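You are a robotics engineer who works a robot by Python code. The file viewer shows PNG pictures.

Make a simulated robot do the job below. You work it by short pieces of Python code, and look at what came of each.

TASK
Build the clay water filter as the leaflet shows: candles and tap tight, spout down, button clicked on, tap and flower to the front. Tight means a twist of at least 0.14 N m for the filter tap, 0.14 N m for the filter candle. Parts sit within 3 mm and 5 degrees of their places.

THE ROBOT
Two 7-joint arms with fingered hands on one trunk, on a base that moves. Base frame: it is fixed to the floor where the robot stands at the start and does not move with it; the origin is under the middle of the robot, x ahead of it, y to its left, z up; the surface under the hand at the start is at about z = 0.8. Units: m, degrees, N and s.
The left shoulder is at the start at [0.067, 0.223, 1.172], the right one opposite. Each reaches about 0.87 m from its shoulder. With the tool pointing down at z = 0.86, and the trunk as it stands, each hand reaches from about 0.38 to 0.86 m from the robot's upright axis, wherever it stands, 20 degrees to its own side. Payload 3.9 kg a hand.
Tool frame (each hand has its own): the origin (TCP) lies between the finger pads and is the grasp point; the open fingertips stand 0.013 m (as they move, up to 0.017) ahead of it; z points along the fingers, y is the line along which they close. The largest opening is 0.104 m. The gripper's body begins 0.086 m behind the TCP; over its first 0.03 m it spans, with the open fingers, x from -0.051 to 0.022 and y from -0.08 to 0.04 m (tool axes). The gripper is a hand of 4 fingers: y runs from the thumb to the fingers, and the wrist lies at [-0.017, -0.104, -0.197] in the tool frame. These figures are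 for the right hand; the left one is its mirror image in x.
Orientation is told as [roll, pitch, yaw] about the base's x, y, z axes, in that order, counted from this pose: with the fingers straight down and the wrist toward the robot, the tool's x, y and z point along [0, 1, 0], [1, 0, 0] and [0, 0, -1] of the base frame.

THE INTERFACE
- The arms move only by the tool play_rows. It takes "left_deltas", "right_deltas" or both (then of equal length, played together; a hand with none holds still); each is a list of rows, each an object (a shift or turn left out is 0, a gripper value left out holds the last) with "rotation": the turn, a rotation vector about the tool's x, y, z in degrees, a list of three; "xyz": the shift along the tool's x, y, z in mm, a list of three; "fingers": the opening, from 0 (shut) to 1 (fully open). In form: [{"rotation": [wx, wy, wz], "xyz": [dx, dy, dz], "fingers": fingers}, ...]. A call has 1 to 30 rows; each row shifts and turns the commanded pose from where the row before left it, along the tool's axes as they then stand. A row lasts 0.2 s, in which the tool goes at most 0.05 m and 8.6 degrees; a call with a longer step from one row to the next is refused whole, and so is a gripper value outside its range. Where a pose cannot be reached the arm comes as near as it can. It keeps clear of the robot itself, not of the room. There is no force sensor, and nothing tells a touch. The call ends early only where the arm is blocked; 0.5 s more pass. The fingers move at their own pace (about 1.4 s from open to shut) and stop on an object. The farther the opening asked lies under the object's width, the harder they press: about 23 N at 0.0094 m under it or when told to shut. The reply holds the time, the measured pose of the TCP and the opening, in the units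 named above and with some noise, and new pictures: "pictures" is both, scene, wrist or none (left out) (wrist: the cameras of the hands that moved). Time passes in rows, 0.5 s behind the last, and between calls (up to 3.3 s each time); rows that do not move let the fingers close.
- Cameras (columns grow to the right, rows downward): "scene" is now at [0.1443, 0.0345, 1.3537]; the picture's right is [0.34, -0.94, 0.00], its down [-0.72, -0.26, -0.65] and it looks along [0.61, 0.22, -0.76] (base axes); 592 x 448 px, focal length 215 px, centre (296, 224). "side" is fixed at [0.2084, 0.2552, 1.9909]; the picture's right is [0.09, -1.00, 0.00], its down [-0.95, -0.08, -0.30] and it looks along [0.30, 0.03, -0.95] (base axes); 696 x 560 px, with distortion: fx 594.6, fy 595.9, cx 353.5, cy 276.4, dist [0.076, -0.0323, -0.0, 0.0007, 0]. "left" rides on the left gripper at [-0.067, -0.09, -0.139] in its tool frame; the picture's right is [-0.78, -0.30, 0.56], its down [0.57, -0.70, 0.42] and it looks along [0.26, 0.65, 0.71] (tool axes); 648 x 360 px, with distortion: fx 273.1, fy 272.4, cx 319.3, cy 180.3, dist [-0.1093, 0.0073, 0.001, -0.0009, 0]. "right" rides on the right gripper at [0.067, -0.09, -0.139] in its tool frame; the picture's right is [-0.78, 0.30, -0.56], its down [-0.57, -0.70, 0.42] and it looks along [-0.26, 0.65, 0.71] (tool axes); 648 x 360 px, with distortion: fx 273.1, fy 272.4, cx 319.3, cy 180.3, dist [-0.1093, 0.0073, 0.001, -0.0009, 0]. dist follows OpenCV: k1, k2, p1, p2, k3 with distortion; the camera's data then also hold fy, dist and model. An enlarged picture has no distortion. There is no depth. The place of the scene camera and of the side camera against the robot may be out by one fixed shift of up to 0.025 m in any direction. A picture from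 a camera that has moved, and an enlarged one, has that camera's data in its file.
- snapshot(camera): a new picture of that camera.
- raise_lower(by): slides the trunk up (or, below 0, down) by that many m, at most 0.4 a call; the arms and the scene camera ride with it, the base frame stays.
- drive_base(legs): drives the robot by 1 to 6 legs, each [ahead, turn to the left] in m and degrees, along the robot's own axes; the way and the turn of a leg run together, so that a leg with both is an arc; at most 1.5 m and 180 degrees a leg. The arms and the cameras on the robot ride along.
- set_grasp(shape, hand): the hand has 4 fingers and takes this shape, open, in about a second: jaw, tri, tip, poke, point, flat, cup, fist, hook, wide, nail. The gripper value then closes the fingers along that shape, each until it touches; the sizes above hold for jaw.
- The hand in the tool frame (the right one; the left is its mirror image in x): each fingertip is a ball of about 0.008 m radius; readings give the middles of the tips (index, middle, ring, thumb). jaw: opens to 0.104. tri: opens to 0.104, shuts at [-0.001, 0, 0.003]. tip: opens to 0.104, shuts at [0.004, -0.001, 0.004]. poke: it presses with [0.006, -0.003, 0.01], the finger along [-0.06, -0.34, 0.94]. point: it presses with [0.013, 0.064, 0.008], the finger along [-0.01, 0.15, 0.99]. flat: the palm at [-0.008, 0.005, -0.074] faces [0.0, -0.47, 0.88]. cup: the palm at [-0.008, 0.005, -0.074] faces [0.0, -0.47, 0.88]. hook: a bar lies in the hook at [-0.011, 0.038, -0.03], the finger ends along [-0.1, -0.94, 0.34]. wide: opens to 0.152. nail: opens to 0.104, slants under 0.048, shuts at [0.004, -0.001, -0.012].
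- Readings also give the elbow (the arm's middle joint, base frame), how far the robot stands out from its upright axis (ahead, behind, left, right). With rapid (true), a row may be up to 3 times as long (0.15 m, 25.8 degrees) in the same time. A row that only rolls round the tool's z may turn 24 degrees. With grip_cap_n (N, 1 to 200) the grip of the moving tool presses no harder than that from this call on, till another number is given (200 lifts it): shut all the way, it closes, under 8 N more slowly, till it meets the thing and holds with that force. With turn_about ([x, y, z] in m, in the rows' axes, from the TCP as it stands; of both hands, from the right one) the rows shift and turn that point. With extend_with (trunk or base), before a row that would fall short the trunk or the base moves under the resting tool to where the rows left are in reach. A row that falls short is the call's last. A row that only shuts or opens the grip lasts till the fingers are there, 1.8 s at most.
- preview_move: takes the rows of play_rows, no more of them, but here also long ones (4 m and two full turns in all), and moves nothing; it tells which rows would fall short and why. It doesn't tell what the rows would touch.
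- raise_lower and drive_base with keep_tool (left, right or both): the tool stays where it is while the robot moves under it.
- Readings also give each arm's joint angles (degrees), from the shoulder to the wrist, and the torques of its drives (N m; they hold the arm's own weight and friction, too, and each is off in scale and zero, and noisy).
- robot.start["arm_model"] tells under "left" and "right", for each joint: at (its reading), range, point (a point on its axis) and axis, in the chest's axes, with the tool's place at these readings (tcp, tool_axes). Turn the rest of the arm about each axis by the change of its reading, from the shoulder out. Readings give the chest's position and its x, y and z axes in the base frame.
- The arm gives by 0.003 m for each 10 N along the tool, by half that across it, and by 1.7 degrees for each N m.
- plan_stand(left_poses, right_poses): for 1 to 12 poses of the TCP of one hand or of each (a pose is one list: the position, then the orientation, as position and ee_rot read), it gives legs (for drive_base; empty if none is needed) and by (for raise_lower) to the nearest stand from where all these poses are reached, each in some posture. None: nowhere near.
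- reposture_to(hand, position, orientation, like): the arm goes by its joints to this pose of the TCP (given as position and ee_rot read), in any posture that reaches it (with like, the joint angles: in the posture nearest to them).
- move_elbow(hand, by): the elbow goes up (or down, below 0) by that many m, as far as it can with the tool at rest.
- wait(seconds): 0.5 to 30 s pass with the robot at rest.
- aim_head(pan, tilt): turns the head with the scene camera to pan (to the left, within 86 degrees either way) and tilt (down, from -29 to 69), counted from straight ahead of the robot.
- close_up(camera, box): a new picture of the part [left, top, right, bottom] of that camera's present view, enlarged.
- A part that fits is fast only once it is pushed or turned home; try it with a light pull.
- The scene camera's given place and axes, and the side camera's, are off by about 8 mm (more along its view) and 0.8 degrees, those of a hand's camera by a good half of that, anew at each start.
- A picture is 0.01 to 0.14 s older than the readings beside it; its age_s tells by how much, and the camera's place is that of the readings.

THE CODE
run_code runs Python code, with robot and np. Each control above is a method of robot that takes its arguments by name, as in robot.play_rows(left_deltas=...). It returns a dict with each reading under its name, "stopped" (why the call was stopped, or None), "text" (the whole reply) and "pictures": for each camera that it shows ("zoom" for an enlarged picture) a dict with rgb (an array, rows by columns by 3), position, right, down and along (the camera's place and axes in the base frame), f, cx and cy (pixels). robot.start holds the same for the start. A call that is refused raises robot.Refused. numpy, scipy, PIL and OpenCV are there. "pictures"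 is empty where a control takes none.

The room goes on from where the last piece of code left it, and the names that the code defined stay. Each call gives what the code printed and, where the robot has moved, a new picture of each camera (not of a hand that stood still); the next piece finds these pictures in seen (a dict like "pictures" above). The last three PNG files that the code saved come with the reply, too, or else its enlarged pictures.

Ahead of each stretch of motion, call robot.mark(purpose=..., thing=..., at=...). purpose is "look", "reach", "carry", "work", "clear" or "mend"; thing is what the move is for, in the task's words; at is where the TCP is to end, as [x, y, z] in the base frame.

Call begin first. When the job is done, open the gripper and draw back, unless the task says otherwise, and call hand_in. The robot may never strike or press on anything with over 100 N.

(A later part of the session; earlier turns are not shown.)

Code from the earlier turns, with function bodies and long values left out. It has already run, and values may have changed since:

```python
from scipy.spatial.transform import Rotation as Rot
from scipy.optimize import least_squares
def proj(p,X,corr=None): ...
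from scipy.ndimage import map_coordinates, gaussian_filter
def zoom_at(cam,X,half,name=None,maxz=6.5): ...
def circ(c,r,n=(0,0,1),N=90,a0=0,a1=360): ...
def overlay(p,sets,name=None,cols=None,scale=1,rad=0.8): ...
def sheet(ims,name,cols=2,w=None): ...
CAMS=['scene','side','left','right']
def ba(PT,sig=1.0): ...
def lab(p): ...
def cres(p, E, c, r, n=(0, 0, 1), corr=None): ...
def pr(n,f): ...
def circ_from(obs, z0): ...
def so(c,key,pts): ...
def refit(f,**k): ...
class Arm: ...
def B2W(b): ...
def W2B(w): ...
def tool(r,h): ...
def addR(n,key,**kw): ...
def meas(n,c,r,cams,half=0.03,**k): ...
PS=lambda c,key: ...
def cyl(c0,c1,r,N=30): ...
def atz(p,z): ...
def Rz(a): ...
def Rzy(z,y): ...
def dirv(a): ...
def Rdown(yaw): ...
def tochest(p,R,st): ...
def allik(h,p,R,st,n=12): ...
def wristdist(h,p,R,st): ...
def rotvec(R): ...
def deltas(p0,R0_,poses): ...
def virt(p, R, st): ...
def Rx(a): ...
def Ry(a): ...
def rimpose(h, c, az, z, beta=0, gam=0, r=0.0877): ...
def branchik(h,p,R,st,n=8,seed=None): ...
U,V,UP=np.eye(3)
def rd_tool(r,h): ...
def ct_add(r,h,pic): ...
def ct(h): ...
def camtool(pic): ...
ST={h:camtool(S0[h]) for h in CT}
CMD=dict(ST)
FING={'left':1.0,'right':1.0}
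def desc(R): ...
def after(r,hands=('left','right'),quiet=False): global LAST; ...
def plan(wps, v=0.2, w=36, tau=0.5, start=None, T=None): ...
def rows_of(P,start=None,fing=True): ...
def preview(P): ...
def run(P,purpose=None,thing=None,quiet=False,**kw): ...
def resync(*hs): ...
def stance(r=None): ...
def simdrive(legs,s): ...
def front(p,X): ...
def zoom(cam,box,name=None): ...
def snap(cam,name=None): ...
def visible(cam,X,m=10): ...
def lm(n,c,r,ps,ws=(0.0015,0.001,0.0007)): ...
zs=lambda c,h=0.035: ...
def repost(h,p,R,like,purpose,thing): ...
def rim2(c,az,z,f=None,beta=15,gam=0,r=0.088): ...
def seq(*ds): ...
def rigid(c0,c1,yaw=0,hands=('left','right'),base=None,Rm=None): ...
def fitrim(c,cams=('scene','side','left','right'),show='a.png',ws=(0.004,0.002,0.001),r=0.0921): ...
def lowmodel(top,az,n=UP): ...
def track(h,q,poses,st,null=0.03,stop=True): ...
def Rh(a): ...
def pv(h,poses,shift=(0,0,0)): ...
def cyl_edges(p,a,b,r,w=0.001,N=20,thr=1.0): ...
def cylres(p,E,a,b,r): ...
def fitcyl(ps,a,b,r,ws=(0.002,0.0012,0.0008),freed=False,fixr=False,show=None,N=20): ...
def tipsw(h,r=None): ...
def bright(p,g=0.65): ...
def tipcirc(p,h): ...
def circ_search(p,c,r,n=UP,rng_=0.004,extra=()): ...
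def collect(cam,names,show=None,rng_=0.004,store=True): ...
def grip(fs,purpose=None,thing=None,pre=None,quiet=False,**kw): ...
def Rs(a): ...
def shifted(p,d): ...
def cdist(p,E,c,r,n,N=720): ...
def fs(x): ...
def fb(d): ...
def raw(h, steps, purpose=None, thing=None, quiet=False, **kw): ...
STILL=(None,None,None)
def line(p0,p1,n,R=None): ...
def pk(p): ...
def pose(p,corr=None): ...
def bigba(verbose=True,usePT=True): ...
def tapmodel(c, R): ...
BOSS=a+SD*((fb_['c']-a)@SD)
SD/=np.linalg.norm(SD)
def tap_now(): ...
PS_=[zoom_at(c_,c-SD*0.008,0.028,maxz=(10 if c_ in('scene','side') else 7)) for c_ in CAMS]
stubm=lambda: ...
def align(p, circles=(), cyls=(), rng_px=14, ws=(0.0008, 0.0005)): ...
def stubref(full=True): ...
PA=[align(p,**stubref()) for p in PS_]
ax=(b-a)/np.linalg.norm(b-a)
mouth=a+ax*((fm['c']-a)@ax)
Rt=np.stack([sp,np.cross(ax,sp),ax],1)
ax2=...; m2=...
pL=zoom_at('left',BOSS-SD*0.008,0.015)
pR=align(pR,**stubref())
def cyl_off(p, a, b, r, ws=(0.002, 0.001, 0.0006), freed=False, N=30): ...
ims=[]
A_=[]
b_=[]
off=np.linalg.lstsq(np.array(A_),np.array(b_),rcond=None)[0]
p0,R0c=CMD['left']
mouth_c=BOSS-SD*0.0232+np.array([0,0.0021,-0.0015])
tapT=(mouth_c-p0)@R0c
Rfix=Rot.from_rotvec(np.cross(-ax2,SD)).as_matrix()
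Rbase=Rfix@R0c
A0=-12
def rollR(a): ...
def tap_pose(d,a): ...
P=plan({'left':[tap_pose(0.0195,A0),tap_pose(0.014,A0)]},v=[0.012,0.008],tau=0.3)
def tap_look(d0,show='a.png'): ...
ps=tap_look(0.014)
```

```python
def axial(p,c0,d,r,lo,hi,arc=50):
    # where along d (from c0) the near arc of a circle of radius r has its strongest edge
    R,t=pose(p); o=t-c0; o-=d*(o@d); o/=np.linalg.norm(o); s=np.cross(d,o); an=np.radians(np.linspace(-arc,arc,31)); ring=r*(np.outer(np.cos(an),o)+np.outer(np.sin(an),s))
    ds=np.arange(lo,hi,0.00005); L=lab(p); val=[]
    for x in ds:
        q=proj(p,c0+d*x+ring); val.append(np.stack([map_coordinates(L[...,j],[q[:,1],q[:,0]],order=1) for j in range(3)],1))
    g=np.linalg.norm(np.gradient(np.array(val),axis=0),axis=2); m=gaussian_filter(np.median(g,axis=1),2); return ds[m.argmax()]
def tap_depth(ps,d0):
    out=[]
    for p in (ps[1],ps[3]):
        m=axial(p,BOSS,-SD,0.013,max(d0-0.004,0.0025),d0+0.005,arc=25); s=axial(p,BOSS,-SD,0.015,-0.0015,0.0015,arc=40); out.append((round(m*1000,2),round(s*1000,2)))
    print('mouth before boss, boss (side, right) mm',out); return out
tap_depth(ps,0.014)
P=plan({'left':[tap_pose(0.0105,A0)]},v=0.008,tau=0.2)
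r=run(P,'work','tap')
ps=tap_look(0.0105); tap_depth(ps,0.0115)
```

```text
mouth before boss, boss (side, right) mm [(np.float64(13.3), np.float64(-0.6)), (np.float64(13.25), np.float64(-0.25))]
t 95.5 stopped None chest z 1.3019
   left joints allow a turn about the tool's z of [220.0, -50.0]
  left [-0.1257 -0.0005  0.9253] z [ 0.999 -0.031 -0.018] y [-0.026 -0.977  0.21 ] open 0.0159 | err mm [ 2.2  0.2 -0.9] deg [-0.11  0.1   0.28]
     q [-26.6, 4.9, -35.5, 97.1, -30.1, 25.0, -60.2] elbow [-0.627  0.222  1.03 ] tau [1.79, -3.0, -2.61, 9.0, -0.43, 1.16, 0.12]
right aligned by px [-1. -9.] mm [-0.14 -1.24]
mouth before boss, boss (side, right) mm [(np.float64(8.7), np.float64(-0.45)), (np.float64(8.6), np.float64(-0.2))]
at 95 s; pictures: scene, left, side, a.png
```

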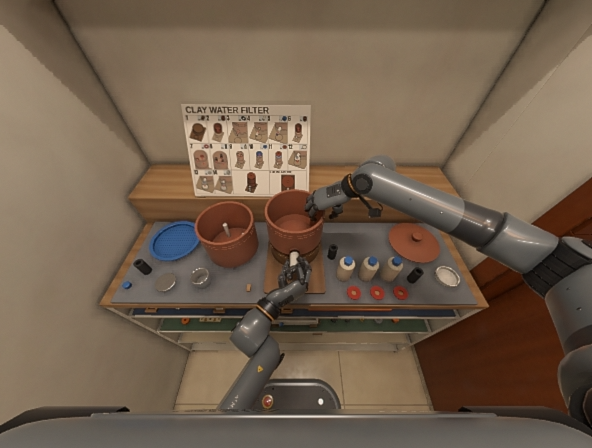

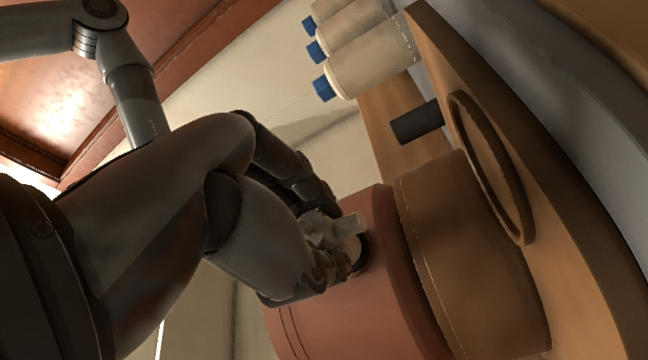

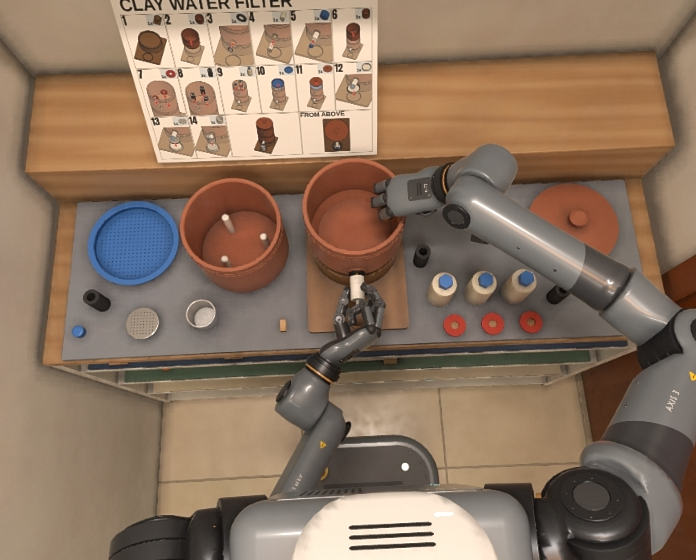

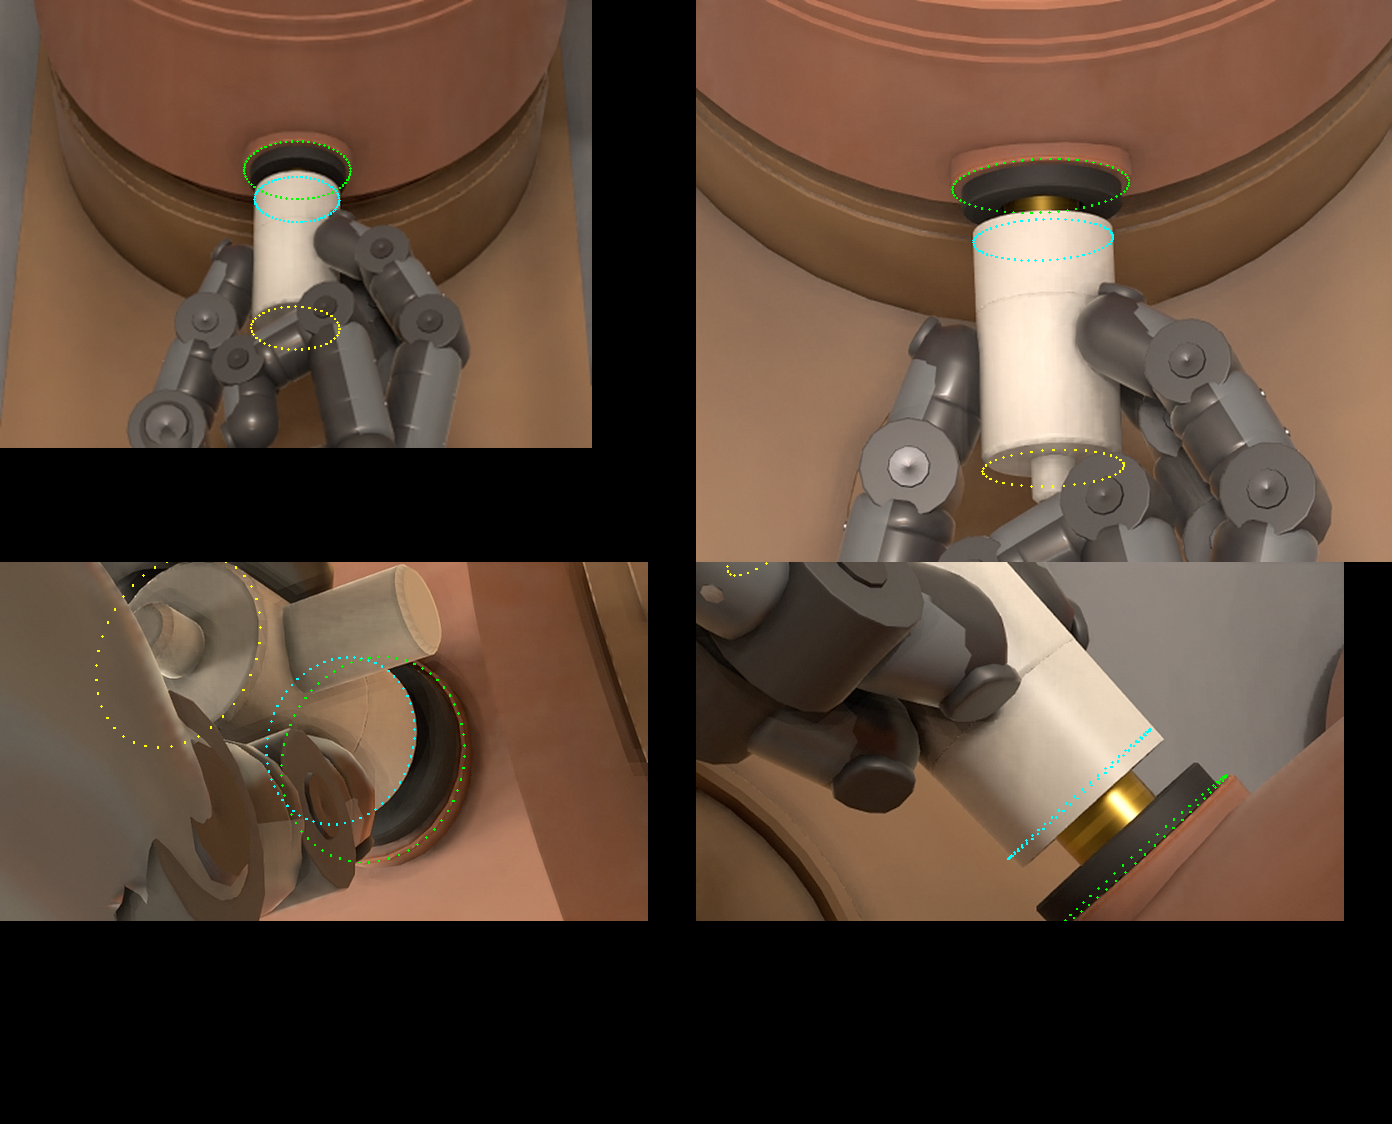

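```python
P=plan({'left':[tap_pose(0.0065,A0)]},v=0.008,tau=0.2)
r=run(P,'work','tap')
ps=tap_look(0.0065); tap_depth(ps,0.0075)
```

```text
t 96.4 stopped None chest z 1.3013
   left joints allow a turn about the tool's z of [220.0, -50.0]
  left [-0.126  -0.0004  0.9266] z [ 0.999 -0.029 -0.019] y [-0.024 -0.977  0.211] open 0.0159 | err mm [-2.1  0.3  0.4] deg [-0.14  0.12  0.39]
     q [-26.3, 4.8, -35.4, 96.9, -30.0, 25.0, -60.1] elbow [-0.628  0.224  1.033] tau [3.82, -4.25, -1.19, 9.29, -0.24, 0.86, 0.1]
right aligned by px [-3. -5.] mm [-0.41 -0.68]
mouth before boss, boss (side, right) mm [(np.float64(8.6), np.float64(-0.55)), (np.float64(8.55), np.float64(-0.15))]
at 96 s; pictures: scene, side, a.png
```

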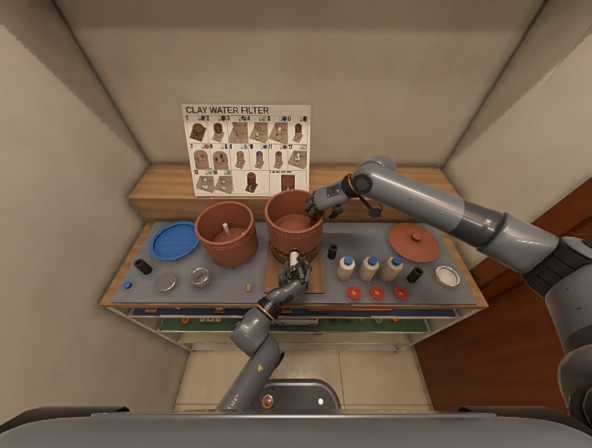

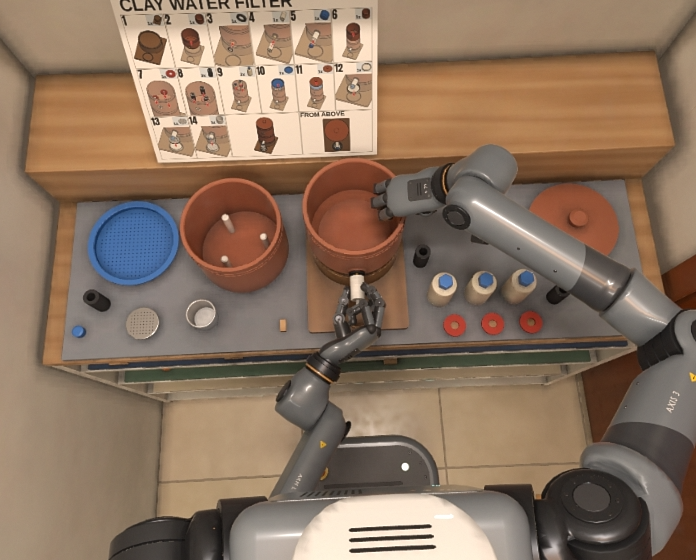

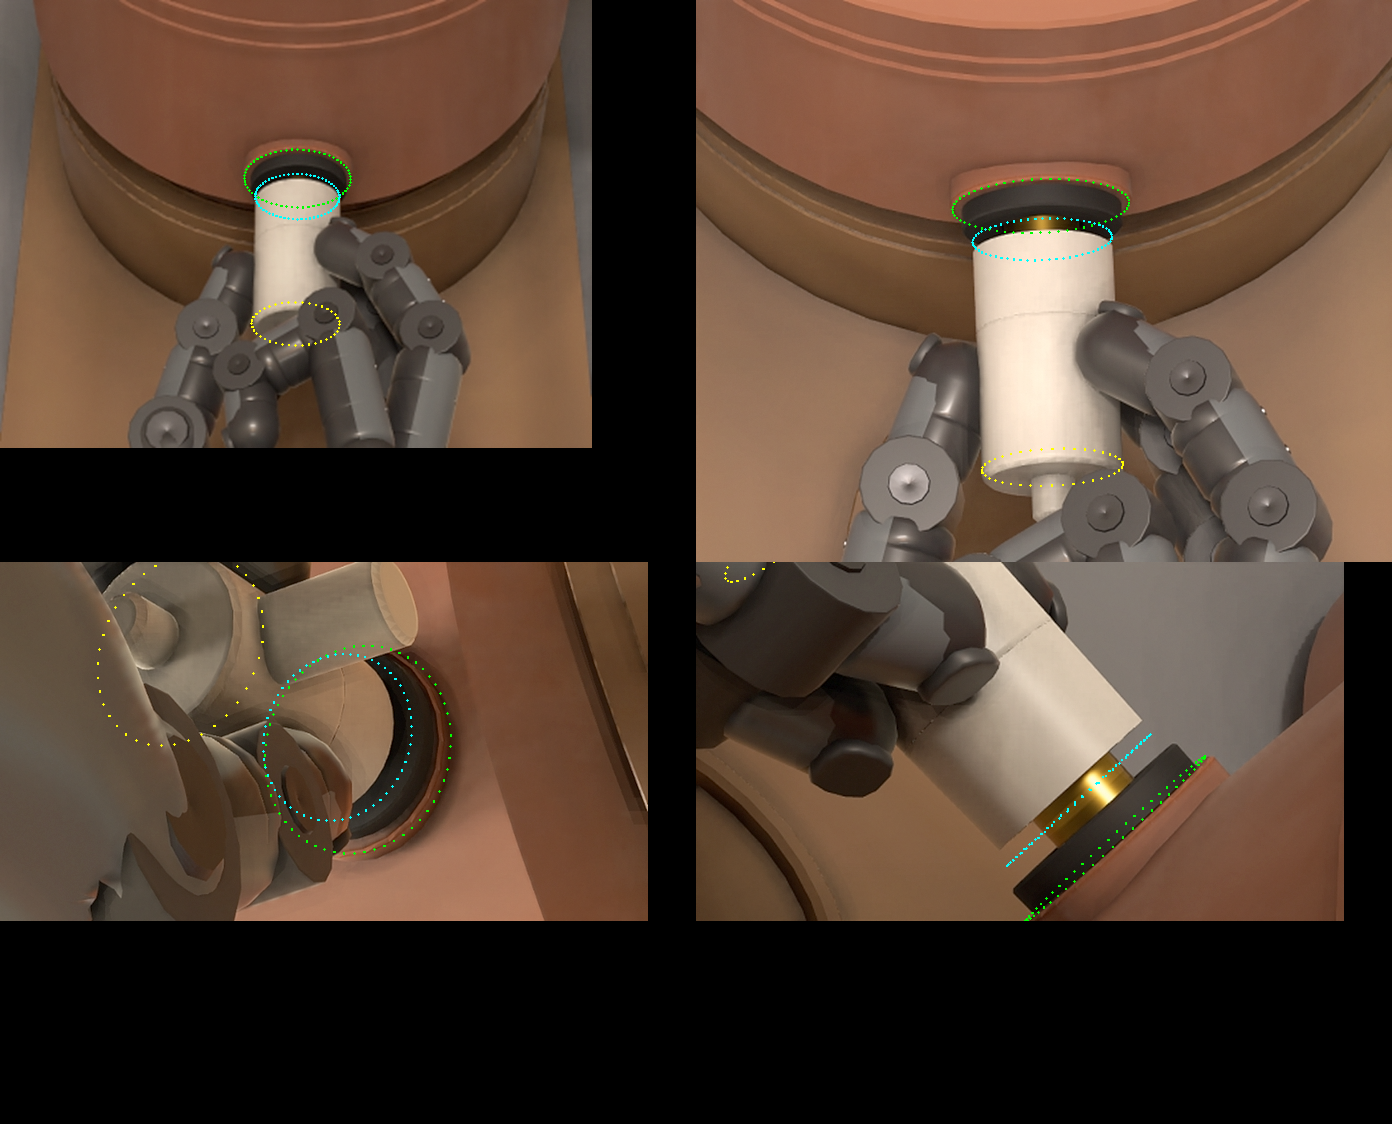

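```python
def stroke(posefn,a0,a1,d0,d1,step=8.0):
    n=int(np.ceil(abs(a1-a0)/step))+2; w=np.ones(n); w[0]=w[-1]=0.35; w[1]=w[-2]=0.75; s=np.cumsum(w)/w.sum()
    return [(*posefn(d0+(d1-d0)*k,a0+(a1-a0)*k),None) for k in s]
P={'left':stroke(tap_pose,A0,168,0.0065,0.0056)}
print(len(P['left']),preview(P))
r=run(P,'work','tap')
print(np.round(np.array(r['left_fingertips'])*1000,1).tolist())
ps=tap_look(0.0065); tap_depth(ps,0.0065)
```

```text
25 every row is in reach
t 101.6 stopped None chest z 1.3012
   left joints allow a turn about the tool's z of [40.0, -140.0]
  left [-0.1246  0.0017  0.9299] z [1.    0.023 0.016] y [-0.019  0.977 -0.214] open 0.0149 | err mm [-1.7 -1.   2. ] deg [-0.35  0.01  0.16]
     q [20.9, 4.2, -82.6, 68.9, -50.1, -112.4, -142.2] elbow [-0.403  0.208  1.029] tau [8.7, -3.68, 3.05, 5.32, -0.67, -0.53, -0.02]
[[-8.5, 13.0, 3.7], [11.1, 13.9, 4.1], [30.3, -5.6, -64.2], [0.1, -19.0, 2.8]]
right aligned by px [  5. -12.] mm [ 0.68 -1.64]
mouth before boss, boss (side, right) mm [(np.float64(7.6), np.float64(-0.8)), (np.float64(7.8), np.float64(-0.2))]
at 102 s; pictures: scene, left, side, a.png
```

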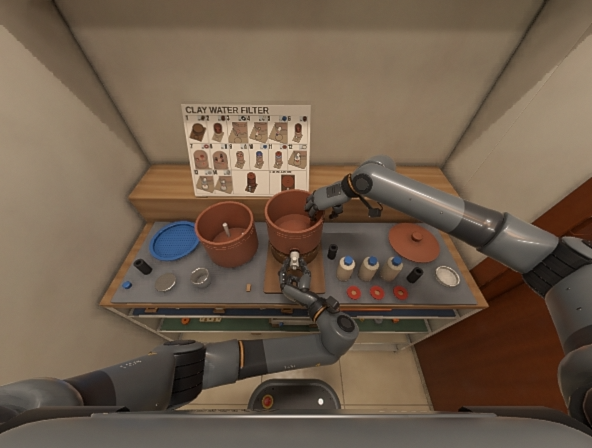

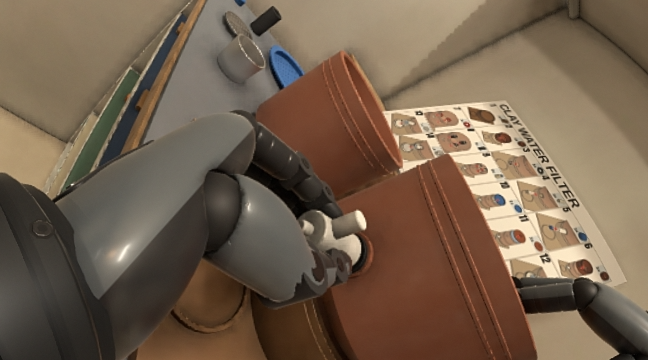

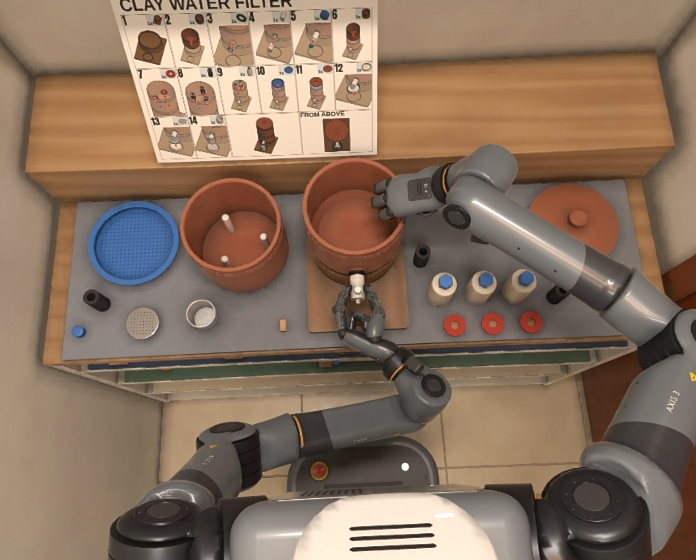

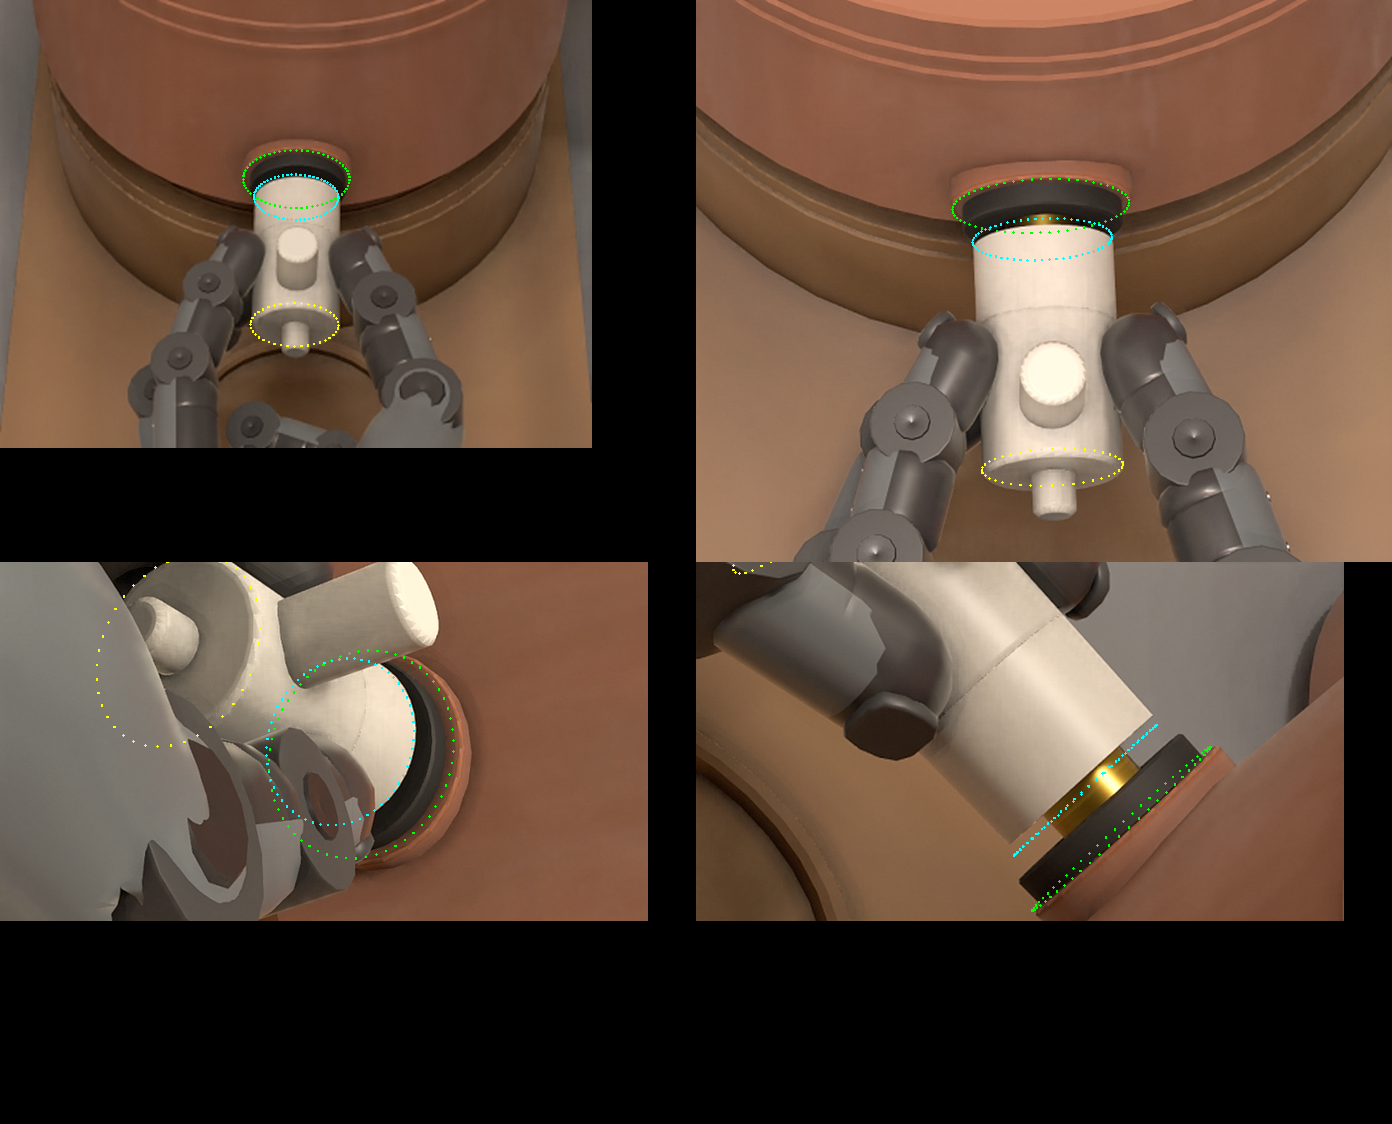

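```python
tapT2=np.array([0.002,-0.001,0.0275])
def tp2(d,a): R=Rs(a); return BOSS-SD*d-R@tapT2,R
print('cmd z vs SD',CMD['left'][1][:,2],SD,'old tapT',tapT)
for a0 in (5,-20,-40):
    print(a0,pv('left',[tp2(0.0075,a) for a in np.linspace(165,a0,10)]+[tp2(0.0075,a) for a in np.linspace(a0,185,12)[1:]]))
try:
    r=robot.preview_move(left_deltas=[{'rotation':[0,0,-20]}]*3,turn_about=[0.002,-0.001,0]); print(r['text'][:200])
except Exception as e: print('ERR',e)
```

```text
cmd z vs SD [0.9997 0.0197 0.0165] [ 1.     -0.0079  0.    ] old tapT [ 0.0018 -0.0021  0.0276]
5 every row is in reach
-20 every row is in reach
-40 every row is in reach
every row is in reach
left fingertips at the last pose, as now bent (base frame): [[0.513, 0.287, 0.916], [0.516, 0.269, 0.909], [0.453, 0.235, 0.92], [0.513, 0.269, 0.944]]
at 102 s; pictures: scene, side
```

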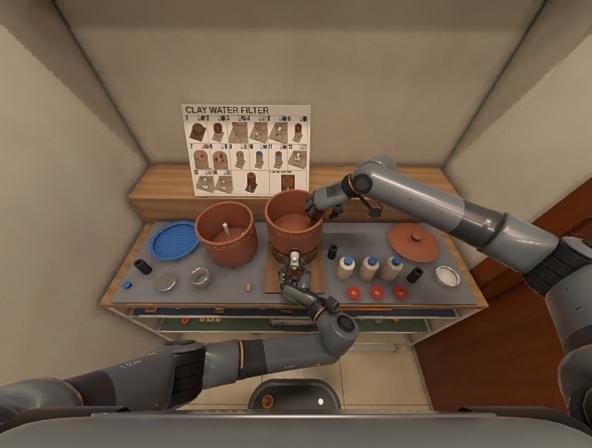

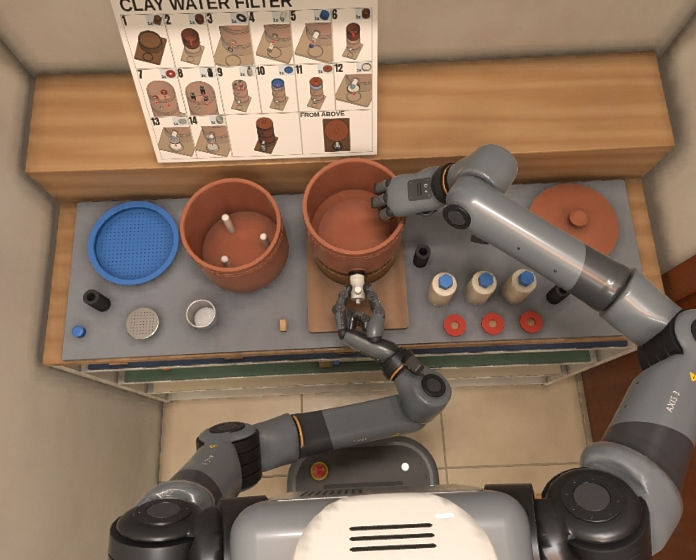

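```python
def about(h,t,steps,purpose=None,thing=None,quiet=False,**kw):
    # as raw, but the rows move the point t of the tool; steps hold TCP poses
    t=np.array(t,float); p,R=CMD[h]; rows=[]; f0=FING[h]
    for q in steps:
        p1=p if q[0] is None else np.array(q[0],float); R1=R if q[1] is None else q[1]; row={}
        if q[0] is not None or q[1] is not None:
            row=deltas(p+R@t,R,[(p1+R1@t,R1)])[0]
            for k in ('xyz','rotation'):
                row[k]=[0.0 if abs(x)<1e-5 else x for x in row[k]]
                if not any(row[k]): del row[k]
        if len(q)>2 and q[2] is not None and abs(q[2]-f0)>1e-6: row['fingers']=float(q[2]); f0=q[2]
        rows.append(row or {'xyz':[0,0,0]}); p,R=p1,R1
    if purpose: robot.mark(purpose=purpose,thing=thing,at=[float(x) for x in B2W(p)])
    r=robot.play_rows(**{h+'_deltas':rows},turn_about=[float(x) for x in t],**kw); CMD[h]=(p,R); FING[h]=f0; after(r,[h],quiet)
    if r['stopped']: print('STOPPED',r['text'])
    if not quiet: print('   tips',np.round(np.array(r[h+'_fingertips'])*1000,1).tolist())
    return r
TA=np.array([0.002,-0.001,0])
def back_steps(a1,a0,d,fo=0.72):
    s=[(None,None,fo),(*tp2(d,a1-5),None)]+stroke(tp2,a1-5,a0,d,d,step=18)
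    return s+[(None,None,0.0)]+[STILL]*5
r=about('left',TA,back_steps(168,5,0.0078),'work','tap',grip_cap_n=18)
ps=tap_look(0.0077); tap_depth(ps,0.0075)
```

```text
t 109.3 stopped None chest z 1.3021
   left joints allow a turn about the tool's z of [200.0, -20.0]
  left [-0.1233  0.0002  0.9249] z [ 1.    -0.002  0.   ] y [-0.002 -0.996 -0.086] open 0.0174 | err mm [ 1.6 -0.  -0. ] deg [-0.06 -0.03  0.33]
     q [-29.4, 1.0, -32.1, 98.5, -55.2, 18.5, -53.3] elbow [-0.637  0.204  1.038] tau [2.0, -3.81, -1.9, 9.3, -0.02, 0.8, 0.1]
   tips [[-8.7, 15.1, 4.1], [10.4, 16.8, 3.9], [29.0, -5.5, -63.1], [0.0, -19.7, 3.1]]
right aligned by px [  6. -13.] mm [ 0.82 -1.78]
mouth before boss, boss (side, right) mm [(np.float64(7.6), np.float64(-0.8)), (np.float64(7.8), np.float64(-0.2))]
at 109 s; pictures: scene, left, side, a.png
```

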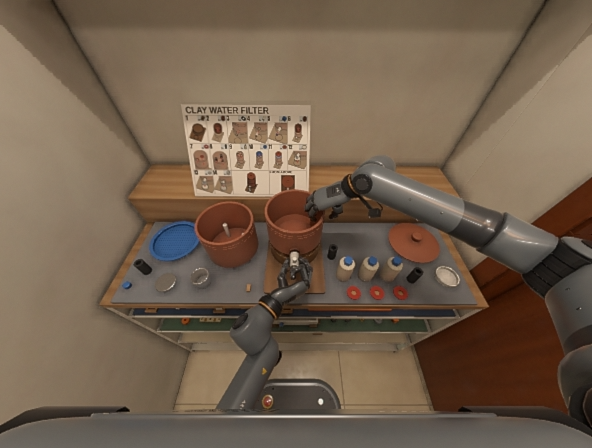

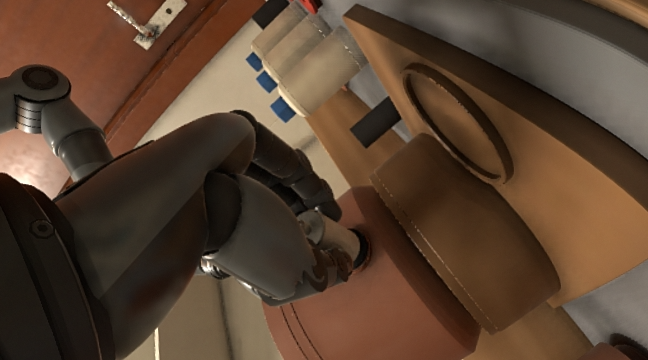

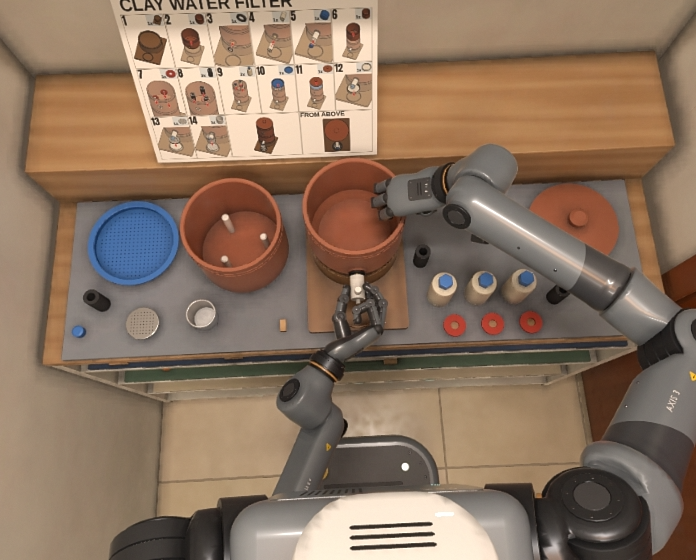

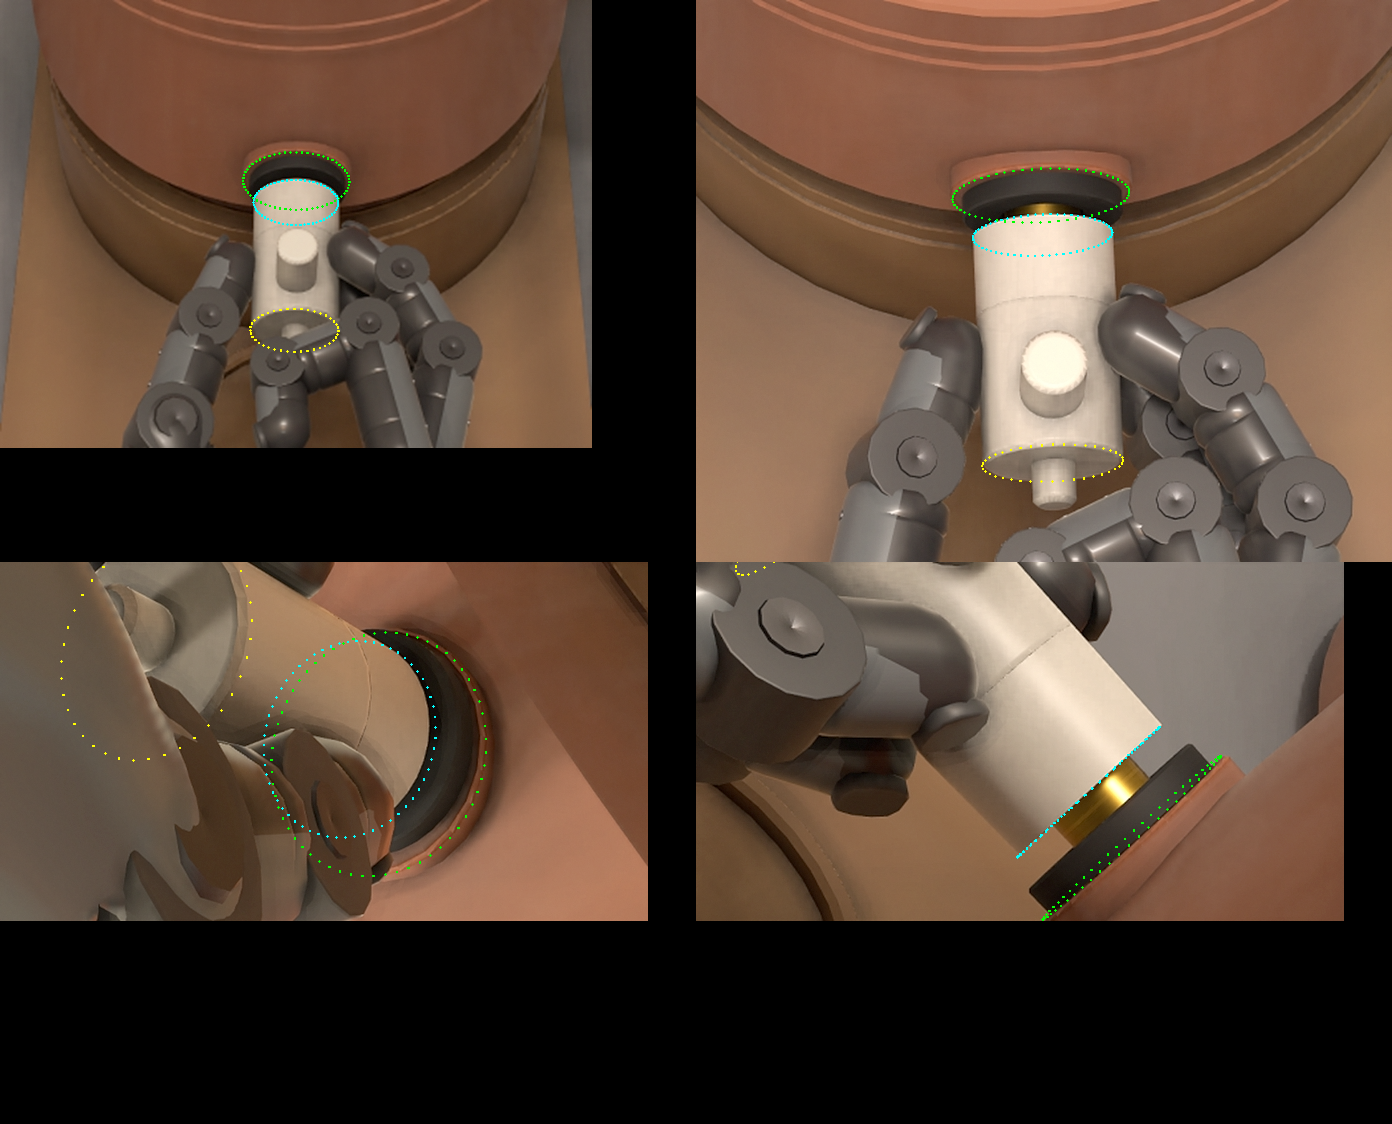

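```python
def fwd_steps(a0,a1,d,step=11):
    return [(*tp2(d,a0+3),None)]+stroke(tp2,a0+3,a1,d,d,step=step)
r=about('left',TA,fwd_steps(5,165,0.0066),'work','tap')
ps=tap_look(0.0065); tap_depth(ps,0.0062)
```

```text
t 113.3 stopped None chest z 1.3015
   left joints allow a turn about the tool's z of [40.0, -160.0]
  left [-0.1226  0.0023  0.9321] z [ 1.    -0.005  0.   ] y [ 0.005  0.967 -0.254] open 0.0161 | err mm [ 1.1 -0.2  3.4] deg [ 0.3  -0.01  0.17]
     q [22.1, 6.4, -84.1, 72.7, -47.3, -111.9, -141.1] elbow [-0.4    0.221  1.035] tau [6.68, -3.49, 2.07, 5.05, -0.26, -0.82, -0.05]
   tips [[-8.3, 12.4, 4.1], [11.5, 14.8, 4.2], [30.4, -4.0, -64.3], [-1.3, -19.2, 2.6]]
right aligned by px [  6. -13.] mm [ 0.83 -1.81]
mouth before boss, boss (side, right) mm [(np.float64(6.95), np.float64(-0.8)), (np.float64(7.2), np.float64(-0.2))]
at 113 s; pictures: scene, left, side, a.png
```

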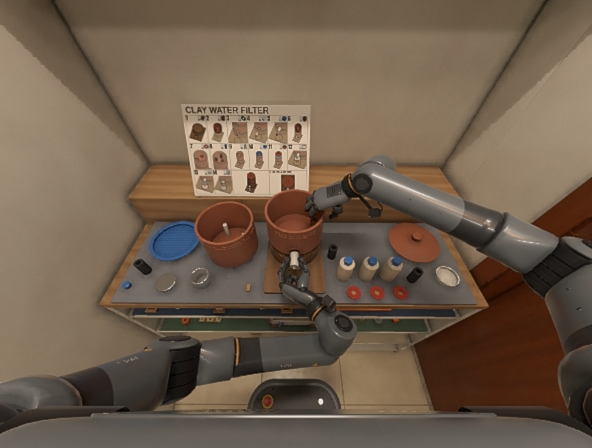

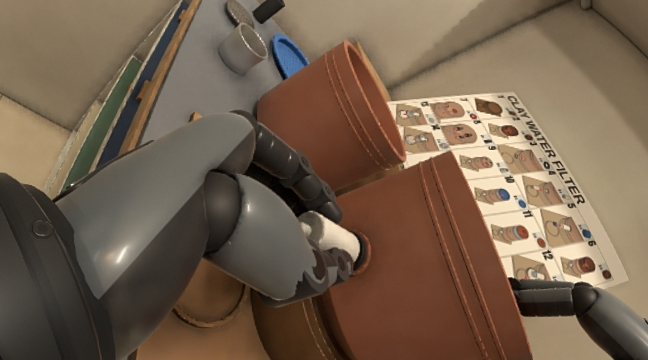

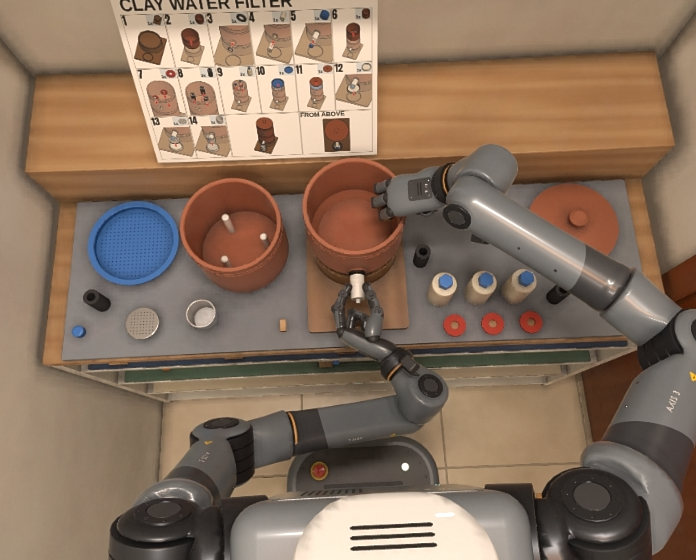

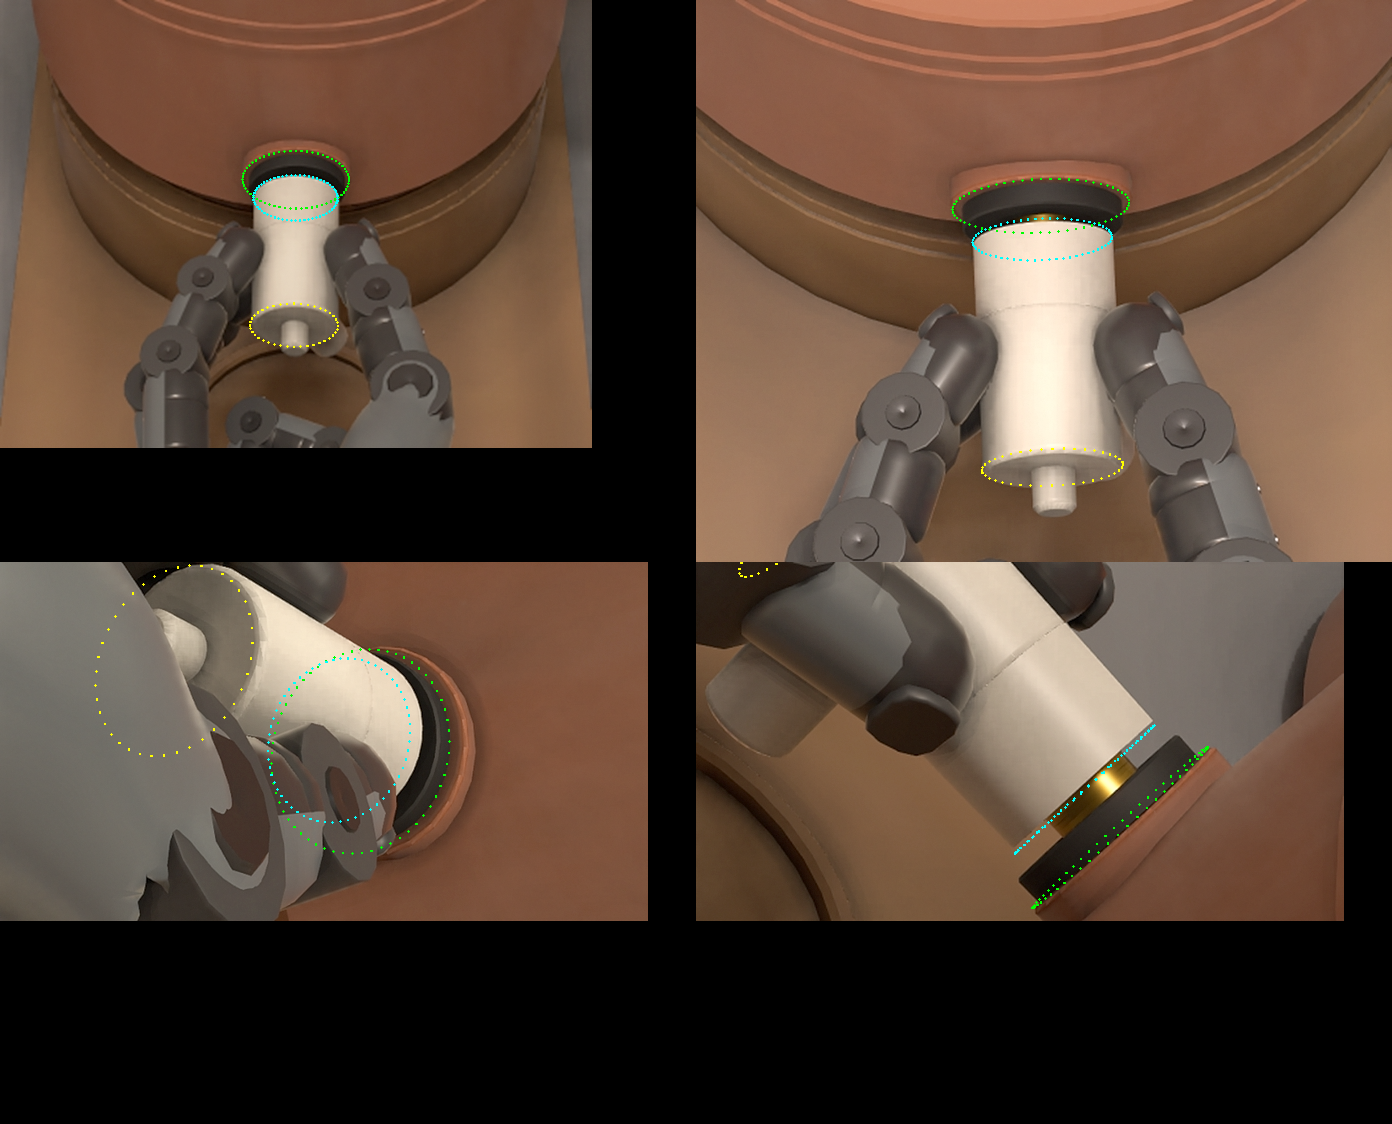

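```python
def cycle(a_prev,a0,a1,d,cap=18):
    r=about('left',TA,back_steps(a_prev,a0,d),'work','tap',quiet=True,grip_cap_n=cap)
    t=np.array(r['left_fingertips'])*1000; print('regrip',r['t'],r['left_opening'],t.round(1).tolist(),r['left_joint angles'])
    assert not r['stopped'] and 0.012<r['left_opening']<0.0205 and np.linalg.norm(ST['left'][0]-CMD['left'][0])<0.005
    r=about('left',TA,fwd_steps(a0,a1,d-0.0009),'work','tap')
    assert not r['stopped']
    ps=tap_look(d-0.0007); return tap_depth(ps,d-0.001)
cycle(165,-30,160,0.0073)
cycle(160,-12,168,0.0066)
```

```text
regrip 121.4 0.016 [[-7.3, 14.7, 4.5], [10.5, 14.4, 3.9], [29.2, -6.1, -61.3], [0.8, -19.0, 2.5]] [-25.7, -0.2, -33.9, 90.0, -20.3, 38.7, -58.1]
t 125.9 stopped None chest z 1.3015
   left joints allow a turn about the tool's z of [50.0, -200.0]
  left [-0.1228  0.0019  0.9294] z [ 1.    -0.003 -0.001] y [ 0.003  0.941 -0.34 ] open 0.0148 | err mm [ 0.7 -0.7  0.9] deg [0.14 0.05 0.26]
     q [15.0, 5.0, -76.2, 73.7, -55.9, -105.3, -141.7] elbow [-0.433  0.214  1.023] tau [6.86, -3.91, 2.02, 6.9, -0.95, -0.8, 0.11]
   tips [[-7.3, 14.7, 4.5], [10.5, 14.4, 3.9], [30.2, -4.3, -63.2], [-1.5, -19.0, 2.9]]
right aligned by px [ 4. -7.] mm [ 0.55 -0.95]
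mouth before boss, boss (side, right) mm [(np.float64(6.2), np.float64(-0.75)), (np.float64(6.35), np.float64(-0.2))]
regrip 134.2 0.0176 [[-7.3, 14.7, 4.5], [10.7, 15.6, 4.3], [30.1, -6.0, -62.5], [-0.4, -18.9, 2.7]] [-27.7, 1.0, -33.2, 95.0, -34.4, 27.7, -59.2]
t 138.6 stopped None chest z 1.3019
   left joints allow a turn about the tool's z of [40.0, -190.0]
  left [-0.1222  0.001   0.9313] z [ 1.    -0.006  0.006] y [ 0.007  0.978 -0.21 ] open 0.0177 | err mm [ 0.7 -1.4  2.6] deg [-0.1  -0.33  0.1 ]
     q [19.7, 5.2, -81.3, 70.4, -52.5, -110.3, -144.2] elbow [-0.409  0.215  1.03 ] tau [6.82, -3.54, 2.07, 5.34, -0.41, -1.0, 0.0]
   tips [[-7.6, 13.1, 3.1], [11.0, 15.2, 3.9], [29.8, -4.8, -64.5], [-0.2, -17.6, 2.2]]
right aligned by px [ 3. -6.] mm [ 0.41 -0.82]
mouth before boss, boss (side, right) mm [(np.float64(5.45), np.float64(-0.8)), (np.float64(5.65), np.float64(-0.2))]
at 139 s; pictures: scene, side, a.png
```

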